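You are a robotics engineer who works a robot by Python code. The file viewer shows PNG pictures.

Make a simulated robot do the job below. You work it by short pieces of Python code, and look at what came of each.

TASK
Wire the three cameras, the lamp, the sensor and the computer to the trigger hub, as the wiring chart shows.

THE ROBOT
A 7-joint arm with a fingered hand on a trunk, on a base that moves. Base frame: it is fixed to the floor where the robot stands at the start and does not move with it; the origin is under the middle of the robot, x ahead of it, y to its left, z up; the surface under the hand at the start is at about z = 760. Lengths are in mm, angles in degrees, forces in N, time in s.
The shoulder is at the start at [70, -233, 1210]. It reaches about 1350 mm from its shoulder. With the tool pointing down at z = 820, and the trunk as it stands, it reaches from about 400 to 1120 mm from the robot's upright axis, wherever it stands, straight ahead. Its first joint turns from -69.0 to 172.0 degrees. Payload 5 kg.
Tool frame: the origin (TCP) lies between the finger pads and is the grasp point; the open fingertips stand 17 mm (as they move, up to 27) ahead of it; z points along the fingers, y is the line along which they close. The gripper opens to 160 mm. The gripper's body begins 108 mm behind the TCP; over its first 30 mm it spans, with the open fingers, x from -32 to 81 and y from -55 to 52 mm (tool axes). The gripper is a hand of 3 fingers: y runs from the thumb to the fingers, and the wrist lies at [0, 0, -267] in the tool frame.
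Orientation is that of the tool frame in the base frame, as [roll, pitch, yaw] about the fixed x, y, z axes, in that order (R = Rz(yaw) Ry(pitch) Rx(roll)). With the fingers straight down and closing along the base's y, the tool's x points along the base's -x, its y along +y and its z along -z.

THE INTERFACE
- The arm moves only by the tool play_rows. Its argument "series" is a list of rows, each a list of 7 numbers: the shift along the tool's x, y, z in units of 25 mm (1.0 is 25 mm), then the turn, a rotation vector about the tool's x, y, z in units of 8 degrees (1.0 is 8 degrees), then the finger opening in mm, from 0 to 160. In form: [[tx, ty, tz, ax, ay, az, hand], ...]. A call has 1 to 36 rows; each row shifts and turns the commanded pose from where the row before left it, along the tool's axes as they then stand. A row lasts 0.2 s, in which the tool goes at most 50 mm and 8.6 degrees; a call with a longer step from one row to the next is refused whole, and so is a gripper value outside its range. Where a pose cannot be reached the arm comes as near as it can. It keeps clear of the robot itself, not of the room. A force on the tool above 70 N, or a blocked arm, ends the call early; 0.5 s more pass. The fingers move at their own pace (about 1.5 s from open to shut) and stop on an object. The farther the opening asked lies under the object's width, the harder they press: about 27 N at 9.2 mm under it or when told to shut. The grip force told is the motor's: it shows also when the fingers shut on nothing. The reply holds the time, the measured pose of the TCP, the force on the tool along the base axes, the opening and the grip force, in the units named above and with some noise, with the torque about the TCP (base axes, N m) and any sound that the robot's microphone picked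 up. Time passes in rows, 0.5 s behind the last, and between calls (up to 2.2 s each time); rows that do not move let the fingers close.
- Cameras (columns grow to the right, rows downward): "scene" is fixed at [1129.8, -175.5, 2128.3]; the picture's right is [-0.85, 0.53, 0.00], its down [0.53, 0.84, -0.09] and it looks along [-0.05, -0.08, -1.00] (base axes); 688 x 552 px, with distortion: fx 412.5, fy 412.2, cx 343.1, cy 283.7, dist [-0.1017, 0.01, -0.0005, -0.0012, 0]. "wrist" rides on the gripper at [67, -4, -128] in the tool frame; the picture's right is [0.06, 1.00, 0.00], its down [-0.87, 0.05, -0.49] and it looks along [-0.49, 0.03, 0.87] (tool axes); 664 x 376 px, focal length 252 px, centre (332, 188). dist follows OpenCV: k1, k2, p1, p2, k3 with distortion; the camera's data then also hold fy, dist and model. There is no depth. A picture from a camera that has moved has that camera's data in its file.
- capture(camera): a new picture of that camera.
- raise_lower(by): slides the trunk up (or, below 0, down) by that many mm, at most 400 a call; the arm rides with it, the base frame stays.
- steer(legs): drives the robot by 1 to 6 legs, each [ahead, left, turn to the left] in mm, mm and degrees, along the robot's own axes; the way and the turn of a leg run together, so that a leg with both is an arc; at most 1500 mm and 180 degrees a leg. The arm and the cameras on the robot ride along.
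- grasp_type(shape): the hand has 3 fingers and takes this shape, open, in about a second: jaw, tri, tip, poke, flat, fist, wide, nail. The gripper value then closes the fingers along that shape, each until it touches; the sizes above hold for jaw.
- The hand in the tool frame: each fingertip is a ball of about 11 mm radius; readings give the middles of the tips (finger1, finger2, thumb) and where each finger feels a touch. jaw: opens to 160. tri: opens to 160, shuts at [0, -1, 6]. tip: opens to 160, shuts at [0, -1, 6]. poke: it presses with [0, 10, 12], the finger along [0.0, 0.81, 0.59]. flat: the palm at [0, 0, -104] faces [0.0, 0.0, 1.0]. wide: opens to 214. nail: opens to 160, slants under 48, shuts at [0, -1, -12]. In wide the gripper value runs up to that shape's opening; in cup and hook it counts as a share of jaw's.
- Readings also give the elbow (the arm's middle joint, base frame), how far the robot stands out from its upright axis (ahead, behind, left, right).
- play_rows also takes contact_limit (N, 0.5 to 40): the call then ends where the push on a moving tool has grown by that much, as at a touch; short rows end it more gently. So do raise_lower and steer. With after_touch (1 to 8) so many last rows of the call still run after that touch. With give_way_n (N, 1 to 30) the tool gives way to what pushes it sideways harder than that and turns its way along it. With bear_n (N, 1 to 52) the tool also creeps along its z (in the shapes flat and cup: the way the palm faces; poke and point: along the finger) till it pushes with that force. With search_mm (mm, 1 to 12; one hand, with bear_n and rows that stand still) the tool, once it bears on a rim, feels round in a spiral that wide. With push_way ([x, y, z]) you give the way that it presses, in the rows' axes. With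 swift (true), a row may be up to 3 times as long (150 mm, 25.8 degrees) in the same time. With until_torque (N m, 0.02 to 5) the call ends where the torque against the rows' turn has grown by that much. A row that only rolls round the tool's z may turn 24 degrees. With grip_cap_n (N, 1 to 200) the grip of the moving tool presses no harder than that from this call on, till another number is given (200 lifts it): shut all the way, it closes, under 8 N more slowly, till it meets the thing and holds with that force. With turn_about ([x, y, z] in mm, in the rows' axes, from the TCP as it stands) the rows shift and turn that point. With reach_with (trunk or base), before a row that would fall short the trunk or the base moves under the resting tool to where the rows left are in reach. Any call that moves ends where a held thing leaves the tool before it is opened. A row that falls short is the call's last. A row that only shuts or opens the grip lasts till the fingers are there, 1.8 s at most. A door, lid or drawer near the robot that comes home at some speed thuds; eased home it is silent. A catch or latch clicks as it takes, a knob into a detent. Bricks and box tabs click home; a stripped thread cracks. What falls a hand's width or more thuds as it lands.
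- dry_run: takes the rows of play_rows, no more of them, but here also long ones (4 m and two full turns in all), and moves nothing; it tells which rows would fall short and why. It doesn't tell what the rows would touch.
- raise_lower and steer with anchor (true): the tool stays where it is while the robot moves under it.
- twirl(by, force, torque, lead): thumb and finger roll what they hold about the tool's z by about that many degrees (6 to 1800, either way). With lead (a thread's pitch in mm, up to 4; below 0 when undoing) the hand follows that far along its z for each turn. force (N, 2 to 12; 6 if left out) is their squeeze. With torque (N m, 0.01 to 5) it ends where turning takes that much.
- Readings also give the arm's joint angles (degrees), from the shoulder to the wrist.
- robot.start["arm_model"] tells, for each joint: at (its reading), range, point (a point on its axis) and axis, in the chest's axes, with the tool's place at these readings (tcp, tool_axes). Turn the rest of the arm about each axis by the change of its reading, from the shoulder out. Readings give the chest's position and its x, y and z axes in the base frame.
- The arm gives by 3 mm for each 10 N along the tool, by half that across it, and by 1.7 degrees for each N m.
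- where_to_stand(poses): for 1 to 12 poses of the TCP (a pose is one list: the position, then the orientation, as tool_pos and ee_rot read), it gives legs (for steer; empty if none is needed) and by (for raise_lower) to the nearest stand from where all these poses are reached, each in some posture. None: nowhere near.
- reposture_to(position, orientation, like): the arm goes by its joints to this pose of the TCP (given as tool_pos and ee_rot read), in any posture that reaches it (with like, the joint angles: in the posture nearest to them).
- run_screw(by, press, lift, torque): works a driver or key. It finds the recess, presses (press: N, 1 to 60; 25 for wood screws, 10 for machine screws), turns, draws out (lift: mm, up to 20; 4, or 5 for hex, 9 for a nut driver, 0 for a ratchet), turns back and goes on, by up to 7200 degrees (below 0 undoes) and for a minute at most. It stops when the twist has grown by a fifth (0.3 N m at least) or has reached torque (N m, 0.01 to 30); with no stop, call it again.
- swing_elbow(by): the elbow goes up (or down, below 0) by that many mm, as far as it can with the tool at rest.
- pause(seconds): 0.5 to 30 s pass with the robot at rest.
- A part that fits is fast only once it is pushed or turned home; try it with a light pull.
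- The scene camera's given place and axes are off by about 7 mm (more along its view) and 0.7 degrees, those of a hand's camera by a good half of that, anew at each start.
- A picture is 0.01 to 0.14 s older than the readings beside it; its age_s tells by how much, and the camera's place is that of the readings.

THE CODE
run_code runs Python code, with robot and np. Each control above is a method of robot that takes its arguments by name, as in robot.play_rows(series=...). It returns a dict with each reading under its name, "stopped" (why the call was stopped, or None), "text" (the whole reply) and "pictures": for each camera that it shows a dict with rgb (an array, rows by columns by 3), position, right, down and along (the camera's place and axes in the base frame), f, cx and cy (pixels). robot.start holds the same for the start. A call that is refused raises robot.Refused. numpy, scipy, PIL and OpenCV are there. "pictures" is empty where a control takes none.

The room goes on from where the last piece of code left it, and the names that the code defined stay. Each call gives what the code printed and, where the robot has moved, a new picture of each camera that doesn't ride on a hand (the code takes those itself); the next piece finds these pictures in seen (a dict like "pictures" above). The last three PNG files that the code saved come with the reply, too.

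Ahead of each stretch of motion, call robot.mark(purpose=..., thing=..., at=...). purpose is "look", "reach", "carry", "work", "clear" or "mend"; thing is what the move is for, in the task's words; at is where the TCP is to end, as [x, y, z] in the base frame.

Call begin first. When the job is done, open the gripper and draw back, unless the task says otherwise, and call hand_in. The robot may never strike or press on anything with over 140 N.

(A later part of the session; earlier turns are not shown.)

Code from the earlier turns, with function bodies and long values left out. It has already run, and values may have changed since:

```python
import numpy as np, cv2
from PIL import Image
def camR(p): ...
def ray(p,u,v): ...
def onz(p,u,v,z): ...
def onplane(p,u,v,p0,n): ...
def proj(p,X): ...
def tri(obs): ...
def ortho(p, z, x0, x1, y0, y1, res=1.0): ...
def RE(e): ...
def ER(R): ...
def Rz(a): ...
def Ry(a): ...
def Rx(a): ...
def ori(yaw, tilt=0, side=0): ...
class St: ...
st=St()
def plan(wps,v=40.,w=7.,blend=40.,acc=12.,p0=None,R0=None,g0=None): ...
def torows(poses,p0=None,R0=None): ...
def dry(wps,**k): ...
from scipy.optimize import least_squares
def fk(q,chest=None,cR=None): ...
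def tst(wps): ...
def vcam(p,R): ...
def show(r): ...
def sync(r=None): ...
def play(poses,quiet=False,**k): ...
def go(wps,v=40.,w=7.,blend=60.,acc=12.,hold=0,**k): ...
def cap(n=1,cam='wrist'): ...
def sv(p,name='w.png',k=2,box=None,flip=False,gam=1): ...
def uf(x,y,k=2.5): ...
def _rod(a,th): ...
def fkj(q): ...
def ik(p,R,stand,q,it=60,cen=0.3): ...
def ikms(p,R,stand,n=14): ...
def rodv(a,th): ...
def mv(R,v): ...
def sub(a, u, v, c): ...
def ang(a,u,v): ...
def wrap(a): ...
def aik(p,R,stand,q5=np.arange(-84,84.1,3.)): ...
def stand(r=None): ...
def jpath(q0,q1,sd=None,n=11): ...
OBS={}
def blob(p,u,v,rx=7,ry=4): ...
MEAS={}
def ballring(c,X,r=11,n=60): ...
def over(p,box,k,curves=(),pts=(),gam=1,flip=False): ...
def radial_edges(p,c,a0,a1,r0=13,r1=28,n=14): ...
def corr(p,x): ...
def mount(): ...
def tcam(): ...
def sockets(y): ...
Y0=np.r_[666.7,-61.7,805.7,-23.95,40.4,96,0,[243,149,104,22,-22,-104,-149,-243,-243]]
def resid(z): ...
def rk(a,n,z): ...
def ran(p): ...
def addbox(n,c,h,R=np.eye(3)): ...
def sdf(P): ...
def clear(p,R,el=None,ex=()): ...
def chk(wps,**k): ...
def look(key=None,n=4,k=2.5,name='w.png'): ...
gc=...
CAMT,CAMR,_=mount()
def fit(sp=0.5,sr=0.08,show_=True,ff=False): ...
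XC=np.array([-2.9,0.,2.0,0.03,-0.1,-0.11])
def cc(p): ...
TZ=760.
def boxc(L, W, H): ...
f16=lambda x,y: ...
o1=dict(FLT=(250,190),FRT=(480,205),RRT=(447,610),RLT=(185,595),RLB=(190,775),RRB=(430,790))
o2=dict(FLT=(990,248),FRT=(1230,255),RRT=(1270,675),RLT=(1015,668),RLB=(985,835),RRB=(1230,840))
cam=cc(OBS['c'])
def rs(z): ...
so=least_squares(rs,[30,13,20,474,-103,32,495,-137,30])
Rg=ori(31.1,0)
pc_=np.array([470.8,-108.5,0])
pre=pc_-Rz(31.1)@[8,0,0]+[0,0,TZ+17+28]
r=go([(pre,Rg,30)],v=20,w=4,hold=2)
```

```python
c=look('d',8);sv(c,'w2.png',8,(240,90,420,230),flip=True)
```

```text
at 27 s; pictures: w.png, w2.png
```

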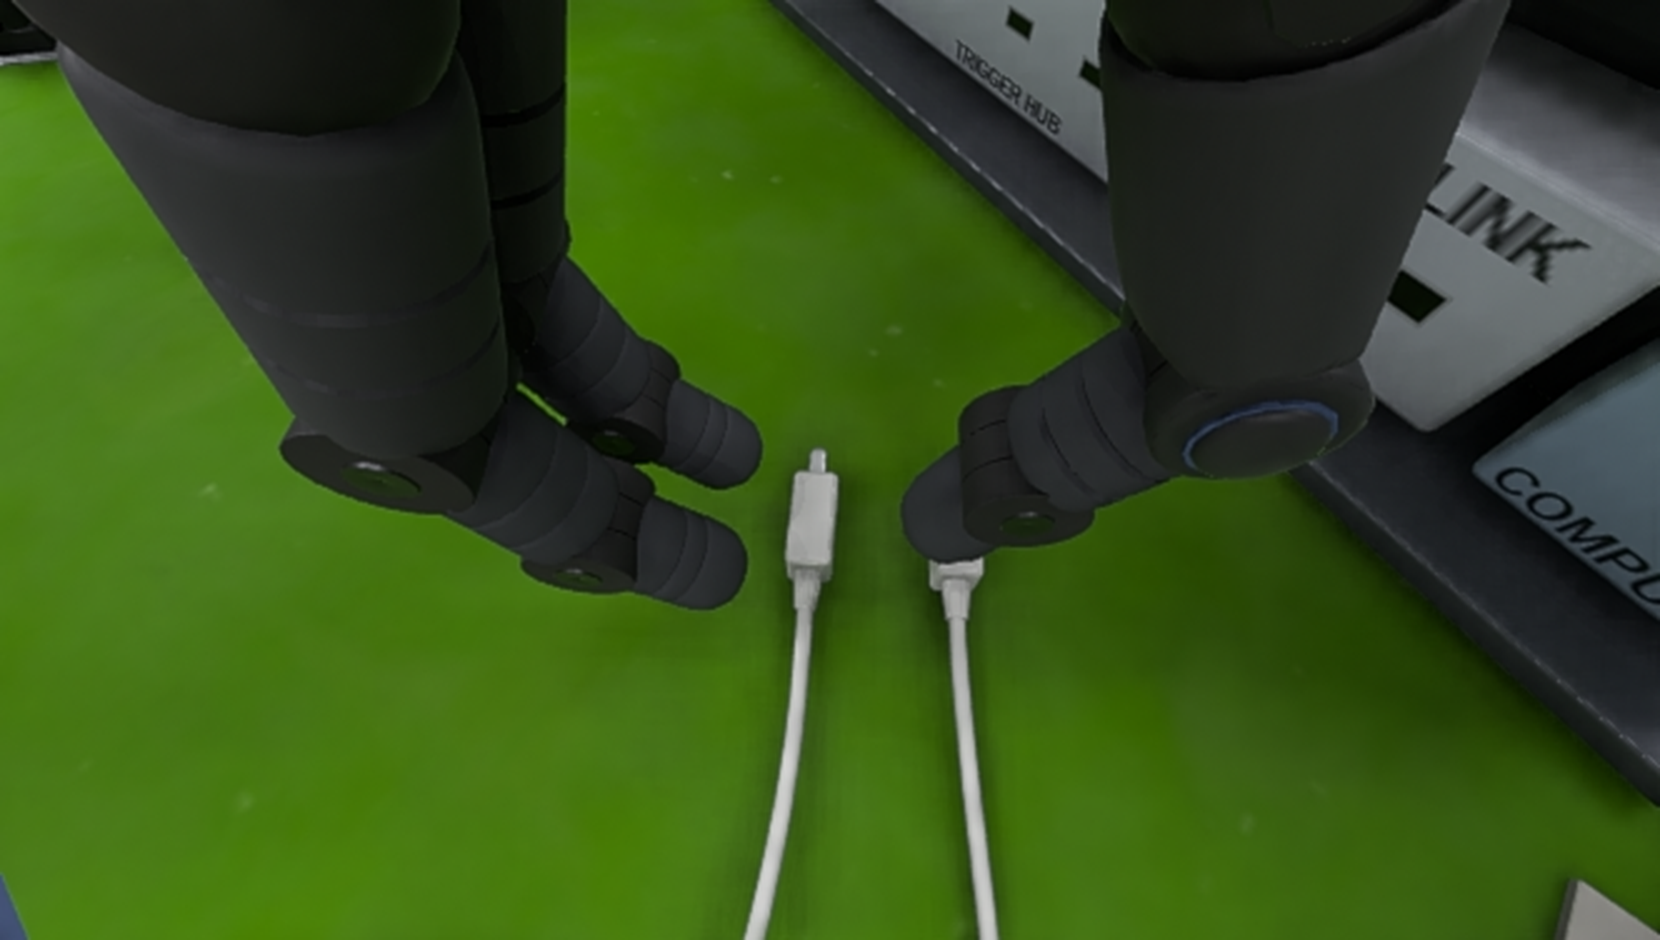

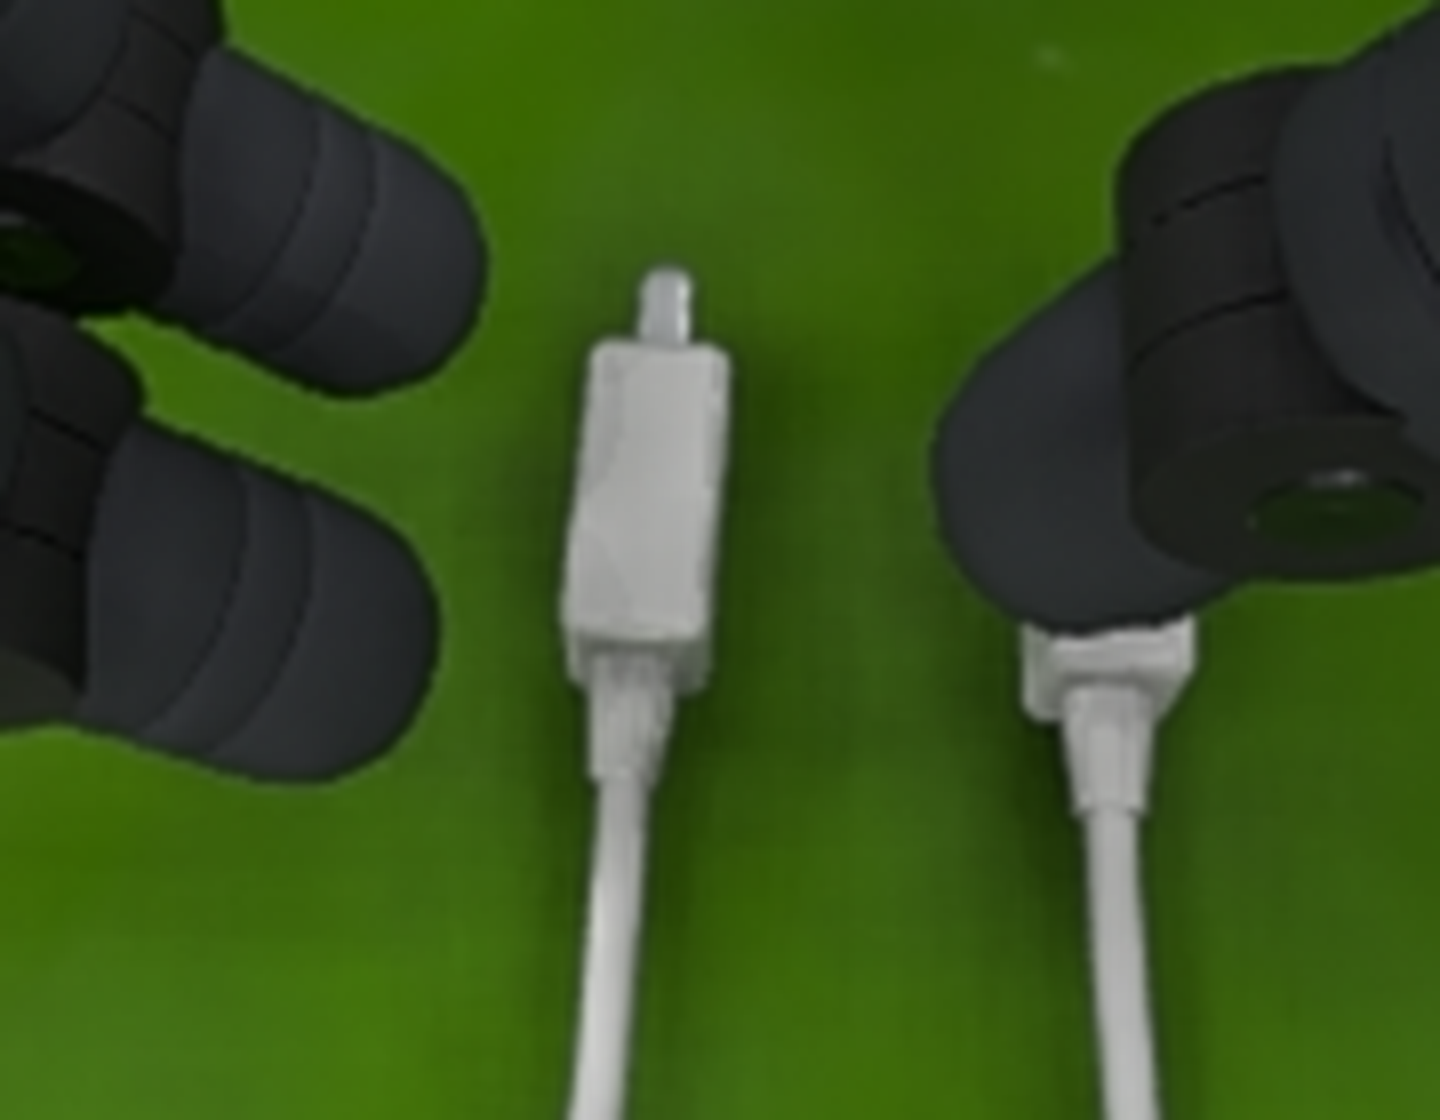

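```python
f8=lambda x,y:(420-x/8-.5,230-y/8-.5)
o3=dict(FLT=(592,340),FRT=(730,347),RRT=(708,642),RLT=(562,628),RLB=(570,688),RRB=(703,695))
camd=cc(OBS['d'])
def rs(z):
    L,W,H=z[:3];B=boxc(L,W,H);out=[];x,y,yw,tz=z[3:7]
    for k,uv in o1.items(): out.append(proj(cam,Rz(yw)@B[k]+[x,y,tz+H/2])[0]-f16(*uv))
    for k,uv in o3.items(): out.append(proj(camd,Rz(yw)@B[k]+[x,y,tz+H/2])[0]-f8(*uv))
    return np.concatenate(out)
so=least_squares(rs,[30,13,20,474,-103,32,760]);print(so.x,so.fun.round(1))
print('tip end',tri([(cam,*f16(377,100)),(camd,*f8(667,268))]))
def toolpose(c):
    R=camR(c)@CAMR.T;return np.array(c['position'])-R@CAMT,R
print(toolpose(OBS['d'])[0],st.p,mount()[2])
tcc=cc(tcam())
for nm,uv,x in [('PIP f',(378,478),28),('DIP f',(580,577),26),('PIP t',(1260,437),17),('DIP t',(1030,522),13),('tip f in',(747,565),15),('tip f2 in',(762,452),-15),('tip t in',(902,515),0)]:
    print(nm,onplane(tcc,*uf(*uv),[x,0,0],[1,0,0]))
cs=[ballring(tcc,t) for t in st.last['fingertips']]
Image.fromarray(over(OBS['d'],(240,90,420,230),7,cs,gam=.6,flip=True).copy()).save('w.png')
```

```text
[  28.3    12.5    13.93  485.3  -100.61   30.84  756.91] [-1.1  0.1 -0.9  0.  -0.6 -0.3 -1.2  0.  -1.  -0.  -1.2 -0.3  0.7  0.1  1.  -0.1  0.9  0.3  1.1 -0.2  1.   0.3  0.4 -0. ]
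tip end (array([492.84, -95.83, 769.61]), [0.7336576443519403, 0.73365764435178])
[ 466.81 -114.5   805.82] [ 463.95 -112.63  805.  ] [[  67.32   -4.58 -127.59]
 [  67.37   -5.1  -128.  ]
 [  67.61   -3.18 -127.76]
 [  65.92   -4.73 -130.1 ]]
PIP f [ 28.    58.78 -48.08]
DIP f [26.   45.75 -3.97]
PIP t [ 17.   -62.75 -54.03]
DIP t [ 13.   -43.08 -14.91]
tip f in [15.   14.95 13.  ]
tip f2 in [-15.    14.79  11.59]
tip t in [  0.   -21.06  12.49]
at 27 s; pictures: w.png
```

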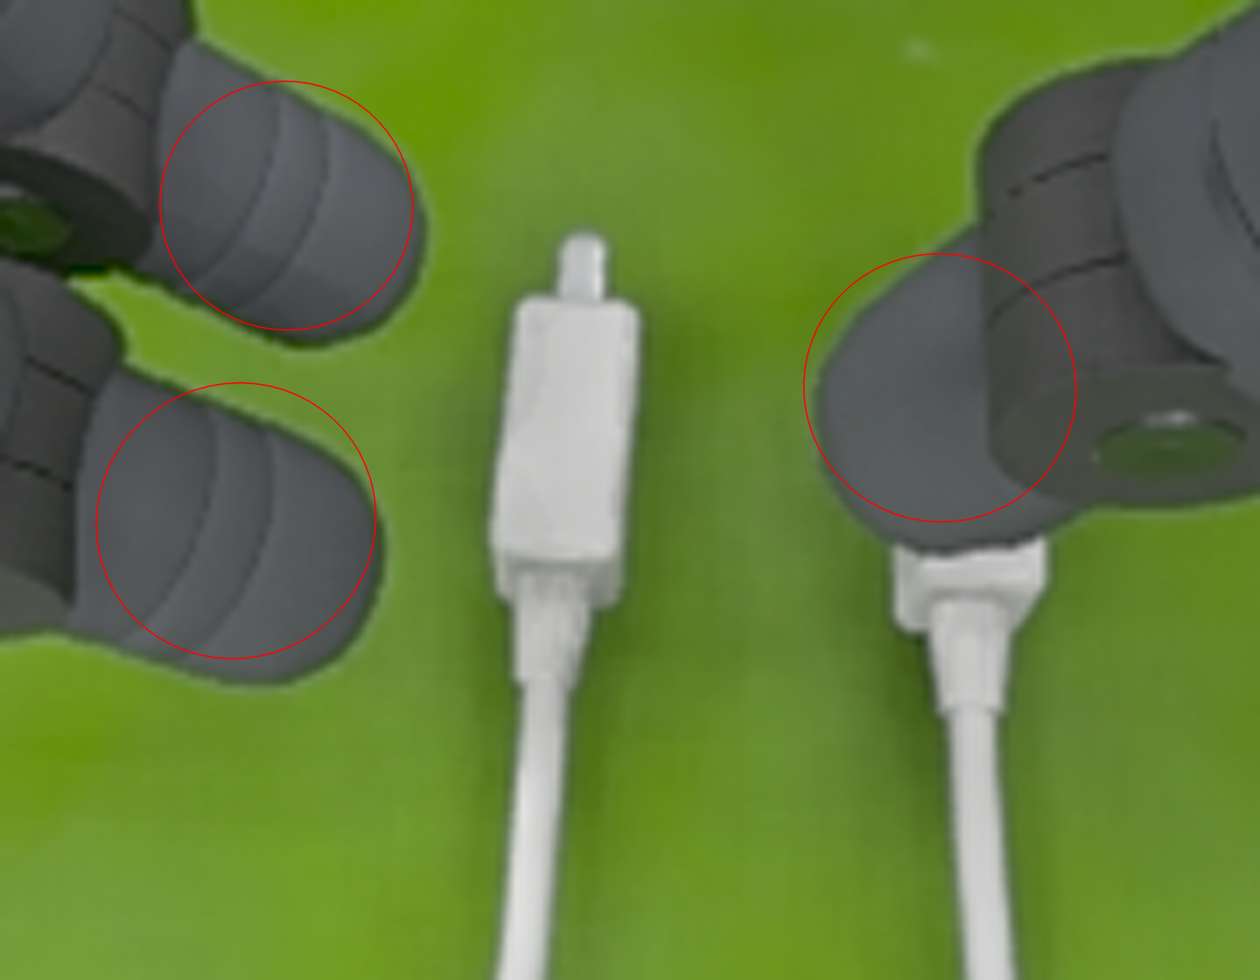

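```python
def csync(c):
    st.p,st.R=toolpose(c)
def fitplug(cam,clicks,dims,tz,x0):
    L,W,H=dims;B=boxc(L,W,H)
    f=lambda z:np.concatenate([proj(cam,Rz(z[2])@B[k]+[z[0],z[1],tz+H/2])[0]-uv for k,uv in clicks.items()])
    so=least_squares(f,x0);return so.x,np.abs(so.fun).max()
CAMT=np.array([67.3,-4.4,-127.8])
pl,e=fitplug(camd,{k:f8(*v) for k,v in o3.items()},(28.3,12.5,14),758,[485,-100,31]);print(pl,e)
csync(OBS['d'])
Rp=Rz(pl[2]);pf=np.array([pl[0],pl[1],0])
Rg=ori(pl[2],0);tg=pf+Rp@[-18,11.3,0]
r=go([(tg+[0,0,790],Rg,30)],v=8,acc=4,w=2);print(r['fingertips'])
r=go([(tg+[0,0,768],Rg,30)],v=2,acc=2,contact_limit=2.5)
```

```text
[ 485.26 -101.45   30.75] 0.4596412276138153
t 28.8 pos [462.0, -99.6, 789.6] rot [180.0, 0.3, -149.4] F [-0.2, 1.3, -0.4] M [0.02, -0.01, 0.01] w 30.6 gf 0.0 stop None
[[14.9, 25.5, 7.4], [-14.6, 24.6, 7.2], [0.0, -26.7, 4.5]]
time_s: 30.8
tool_pos: [460.6, -99.1, 778.7]
ee_rot: [179.9, 0.0, -149.3]
wrist_force: [-0.4, 0.0, -0.1]
moment: [0.03, 0.0, 0.02]
width: 30.6
finger_force: 0.1
shape: tip
fingertips: [[14.7, 24.7, 6.4], [-14.6, 24.6, 7.2], [0.0, -26.7, 4.5]]
touch: [[17.3, 23.5, 19.8], [-14.3, 23.7, 19.3], -]
joint angles: [77.7, 44.3, -124.9, 102.3, -48.5, -17.3, 13.5]
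elbow: [281.5, -372.0, 1417.7]
joints allow a turn about the tool's z of: [170.0, -190.0]
trunk travel left (down, up): [-921.0, 19.0]
robot x, y, heading: [-85.4, 308.6, -10.0]
stands out: [708.0, 280.0, 280.0, 710.0]
chest position: [-80.2, 300.5, 1530.2]
chest axes: [[0.9847, -0.1741, -0.0042], [0.1741, 0.9847, 0.0045], [0.0034, -0.0052, 1.0]]
stopped in row 7: the force on the tool changed by as much as was asked; the commanded pose now lies on the row's line, as far along as the tool got
at 31 s; pictures: scene
```

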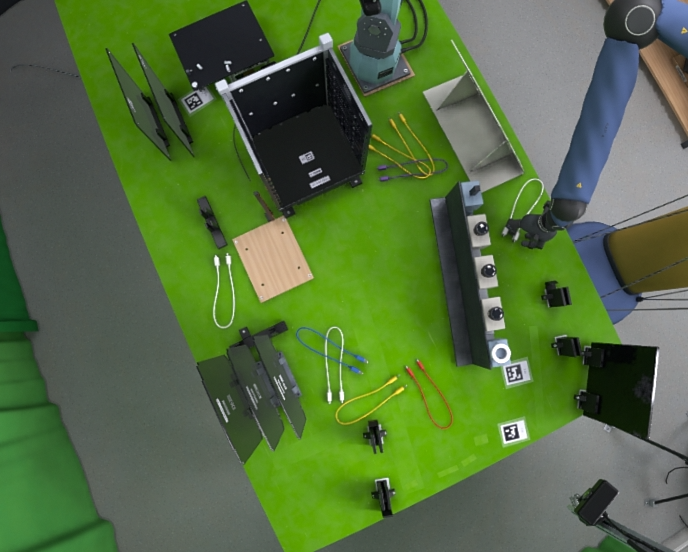

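```python
c=look('e',4,name=None);sv(c,'w2.png',8,(240,110,420,240),flip=True,gam=.8);print(toolpose(c)[0],ER(toolpose(c)[1]))
```

```text
[ 461.98 -100.05  780.06] [ 179.94    0.05 -149.36]
at 31 s; pictures: w2.png
```

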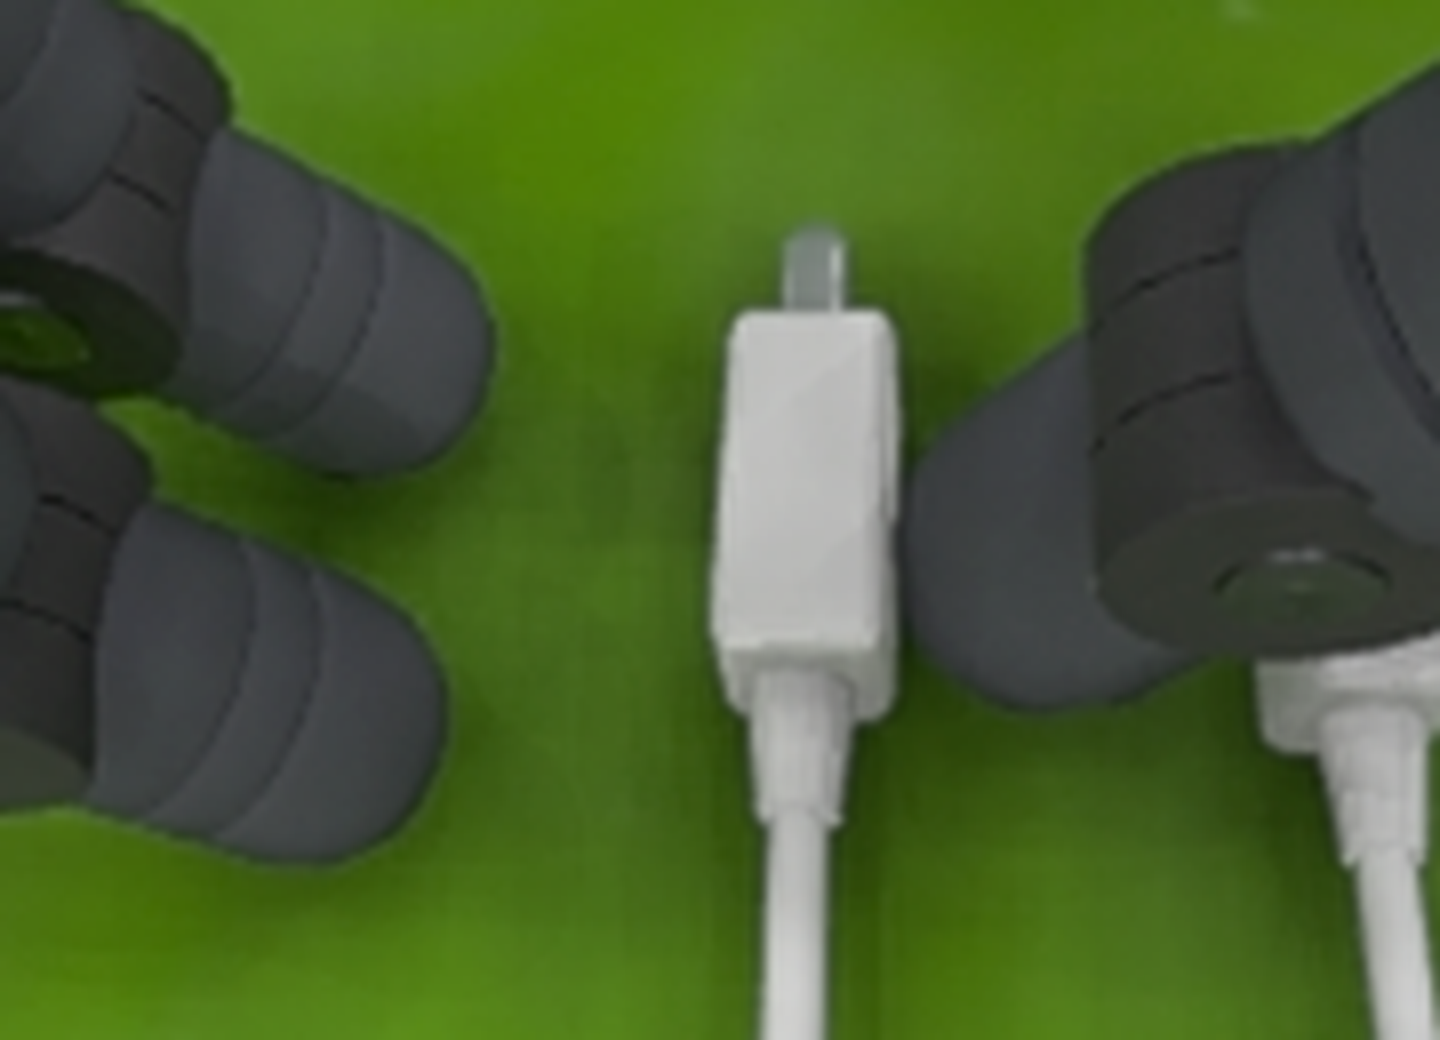

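```python
csync(c);TZ=760.
robot.mark(purpose='work',thing='white lead: roll its plug flat',at=(st.p+Rp@[0,20,6]).tolist())
p0=st.p.copy()
r=go([(p0+Rp@[0,2,1.2],None,None),(p0+Rp@[0,18,7],None,None)],v=2.5,acc=2.5,blend=1,hold=2);print(r['text'])
c=look(None,4,name=None);sv(c,'w2.png',8,(240,110,420,240),flip=True,gam=.8)
```

```text
t 33.0 pos [452.5, -83.5, 786.2] rot [180.0, 0.1, -149.3] F [0.5, -0.8, 1.7] M [-0.04, -0.01, -0.01] w 27.9 gf 0.0 stop None
time_s: 33.0
tool_pos: [452.5, -83.5, 786.2]
ee_rot: [180.0, 0.1, -149.3]
wrist_force: [0.5, -0.8, 1.7]
mean force: [0.23, -0.19, 0.95]
moment: [-0.04, -0.01, -0.01]
width: 27.9
finger_force: 0.0
shape: tip
fingertips: [[14.7, 25.6, 7.1], [-14.9, 26.1, 7.2], [0.0, -26.7, 4.5]]
touch: [-, -, [1.3, -21.2, 14.0]]
joint angles: [77.7, 44.1, -124.5, 104.4, -49.5, -18.8, 15.6]
elbow: [288.3, -367.9, 1417.7]
joints allow a turn about the tool's z of: [160.0, -190.0]
trunk travel left (down, up): [-921.0, 19.0]
robot x, y, heading: [-85.4, 308.6, -10.0]
stands out: [699.0, 280.0, 280.0, 708.0]
chest position: [-80.2, 300.6, 1530.2]
chest axes: [[0.9847, -0.1741, -0.0042], [0.1741, 0.9847, 0.0044], [0.0033, -0.0051, 1.0]]
at 33 s; pictures: scene, w2.png
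```

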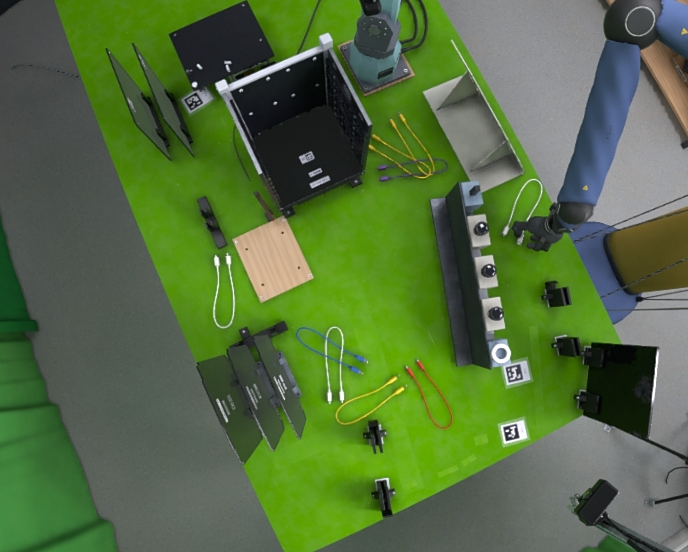

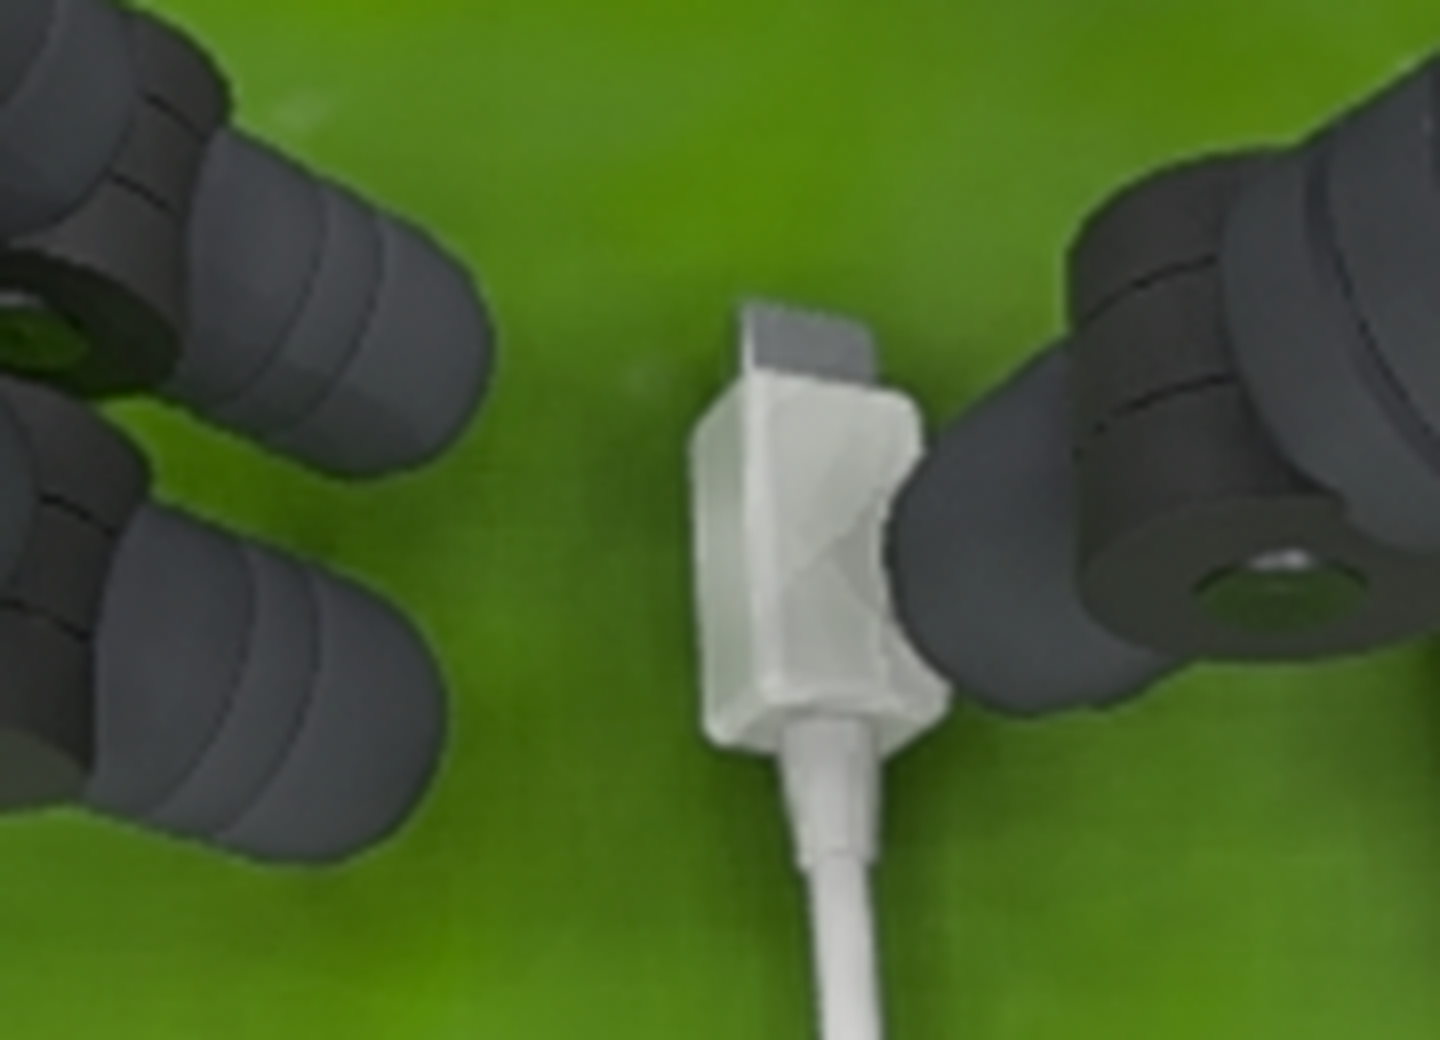

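```python
csync(c);p0=st.p.copy()
r=go([(p0+Rp@[0,5,0.3],None,None)],v=2,acc=2,hold=1);print(r.get('touch'))
c1=look(None,2,name=None)
r=go([(p0+Rp@[-2,1,2],None,None),(p0+Rp@[-5,-4,0],None,None),(p0+Rp@[-6,-5,-5.5],None,None)],v=3,acc=3,blend=2,hold=2);print(r.get('touch'))
c=look(None,4,name=None)
Image.fromarray(np.hstack([over(x,(270,110,390,240),6,gam=.8,flip=True) for x in (c1,c)])).save('w.png')
```

```text
t 34.0 pos [450.2, -79.4, 787.3] rot [180.0, 0.0, -149.3] F [-0.3, 0.0, 0.1] M [-0.04, -0.01, 0.01] w 30.2 gf 0.1 stop None
None
t 35.9 pos [449.1, -90.3, 780.9] rot [179.9, 0.0, -149.3] F [0.4, -0.1, 0.2] M [0.01, 0.0, 0.01] w 30.2 gf 0.1 stop None
None
at 36 s; pictures: scene, w.png
```

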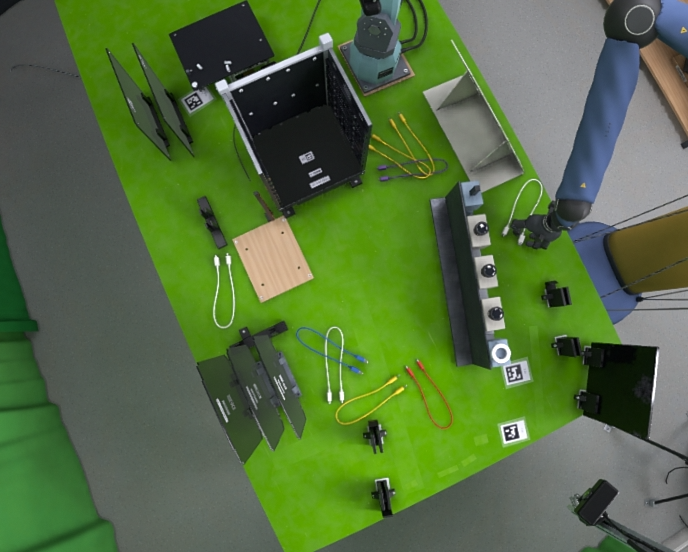

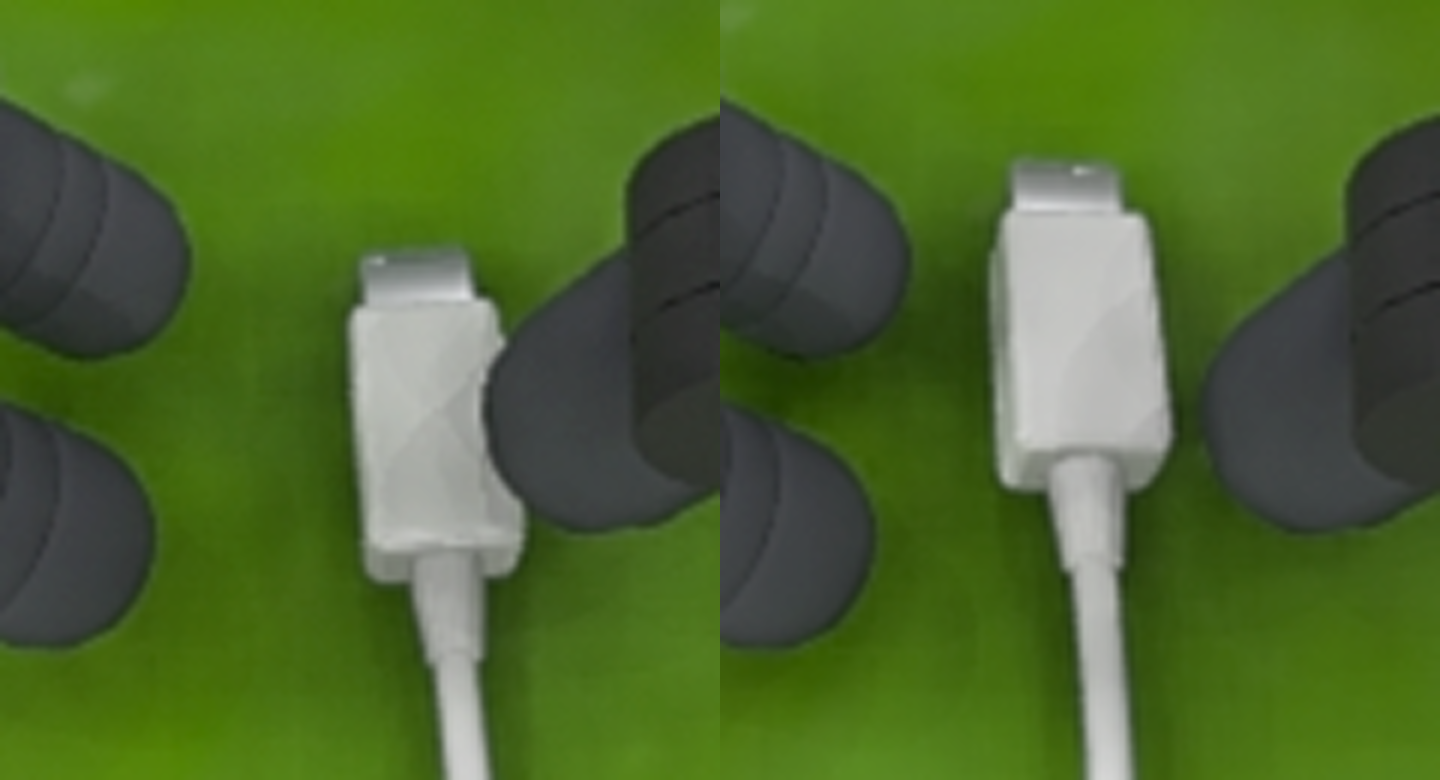

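```python
f6=lambda x,y:(390-(x-720)/6-.5,240-y/6-.5)
o4={k:f6(*v) for k,v in dict(FLT=(1003,210),FRT=(1145,212),RRT=(1172,447),RLT=(1015,455),RLB=(1000,490),RRB=(1160,487)).items()}
cm=cc(c)
def rs(z):
    B=boxc(z[3],z[4],z[5]);return np.concatenate([proj(cm,Rz(z[2])@B[k]+[z[0],z[1],TZ+z[5]/2])[0]-uv for k,uv in o4.items()])
so=least_squares(rs,[475,-85,31,28,16,12]);print(so.x,np.abs(so.fun).max())
pl=so.x[:3];Rp=Rz(pl[2]);pf=np.array([pl[0],pl[1],0])
for uv in((1012,160),(1118,162)):print(Rp.T@(onz(cm,*f6(*uv),TZ+8.5)-pf))
csync(c);print('tcp in plug',Rp.T@(st.p-pf),ER(st.R))
Rg=ori(pl[2]+3,3,3);tg=pf+Rp@[-23.5,0.5,779.8]
robot.mark(purpose='reach',thing='white lead, first plug',at=tg.tolist())
r=go([(tg,Rg,None)],v=3,acc=3,w=1.5);print(r.get('touch'))
r=play([(st.p,st.R,0.)]*3,grip_cap_n=6);print(r['fingertips'],r.get('touch'))
r=play([(st.p,st.R,0.)]*2,grip_cap_n=25);print(r['fingertips'],r.get('touch'))
c=look(None,4,name=None);sv(c,'w2.png',8,(240,110,420,240),flip=True,gam=.8)
```

```text
[472.27 -82.56  36.61  28.61  16.01   9.51] 1.6502213471906657
[  7.72   6.71 768.5 ]
[  6.99  -5.14 768.5 ]
tcp in plug [-23.52   5.36 781.58] [ 179.99   -0.02 -149.33]
t 37.7 pos [451.8, -96.4, 780.7] rot [177.1, 2.8, -140.5] F [-1.1, -0.3, 6.7] M [-0.15, -0.06, 0.02] w 28.6 gf 0.0 stop None
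[None, None, [6.0, -29.2, 18.1]]
t 39.2 pos [454.0, -95.2, 779.9] rot [177.2, 3.0, -140.4] F [1.2, -2.4, 4.0] M [-0.09, -0.05, 0.01] w 8.8 gf 6.0 stop None
[[14.1, 12.9, 5.7], [-14.5, 14.2, 6.7], [-0.4, -18.0, 5.4]] [[14.3, 5.7, 10.0], [-13.8, 5.9, 8.0], [1.4, -12.8, 12.7]]
t 40.0 pos [452.1, -96.1, 779.9] rot [176.9, 2.9, -140.5] F [0.4, 0.7, 3.0] M [0.05, 0.03, 0.0] w 8.2 gf 25.4 stop None
[[15.7, 8.0, 4.1], [-14.5, 14.2, 6.7], [-0.1, -15.1, 4.2]] [[13.2, 3.9, 13.3], [-13.7, 8.3, 7.1], [-0.9, -7.2, 5.4]]
at 40 s; pictures: scene, w2.png
```

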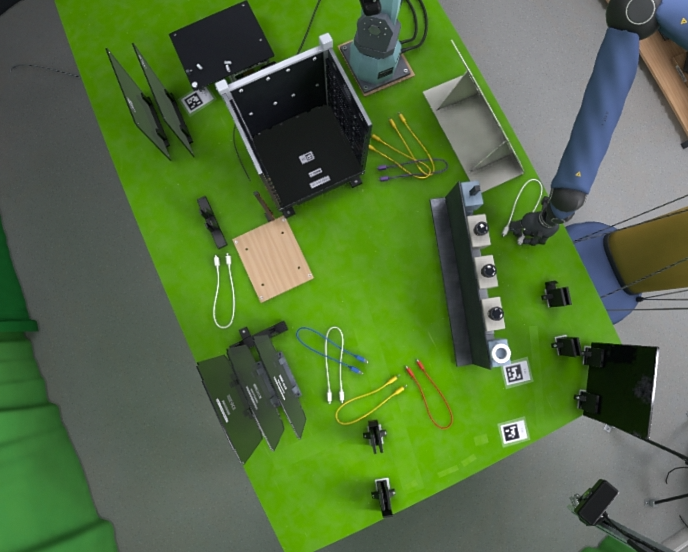

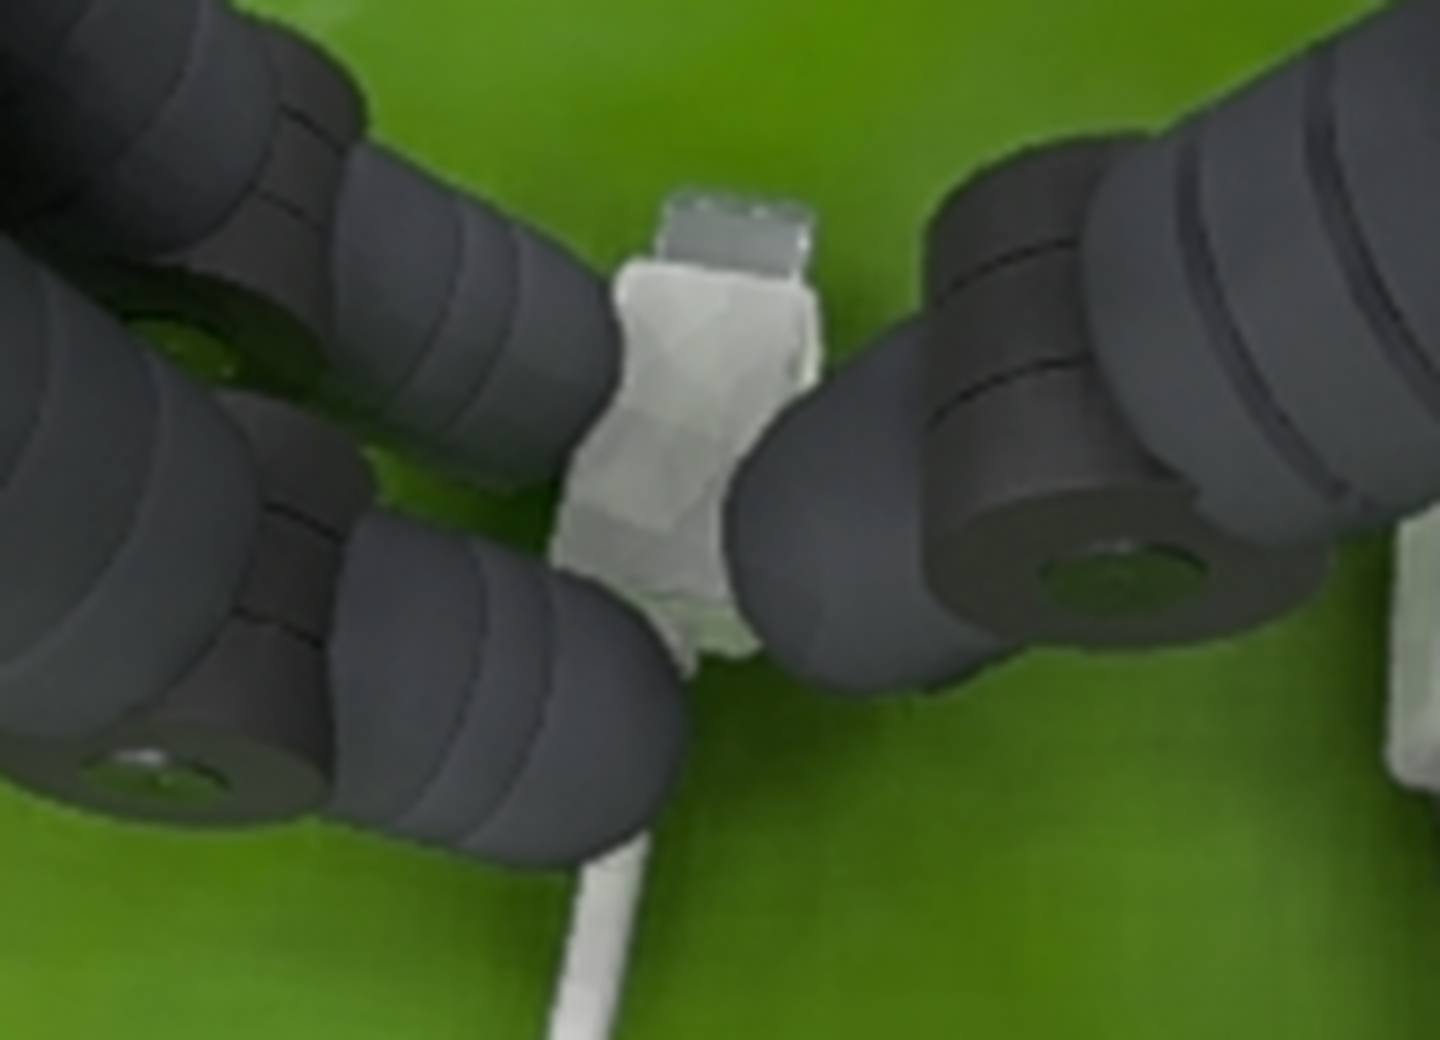

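```python
cg=cap(8);csync(cg)
robot.mark(purpose='carry',thing='white lead to HUB DATA 3',at=rk(-80,24,815).tolist())
r=go([(st.p+[8,0,30],None,0)],v=8,acc=4,hold=2);print(r['fingertips'],r.get('touch'))
c=look(None,8,name=None)
Image.fromarray(np.hstack([over(x,(305,130,365,225),13,gam=1,flip=True) for x in (cg,c)])).save('w.png');sv(c,'w2.png',2,flip=True)
```

```text
t 41.5 pos [460.2, -95.7, 808.8] rot [177.0, 2.9, -140.4] F [0.1, -0.4, -0.4] M [-0.01, -0.02, -0.02] w 6.9 gf 24.5 stop None
[[15.4, 8.8, 4.6], [-15.1, 15.7, 8.0], [0.7, -14.4, 4.2]] [[13.6, 5.5, 15.2], [-13.9, 7.6, 7.1], [-1.2, -6.8, 6.4]]
at 42 s; pictures: scene, w.png, w2.png
```

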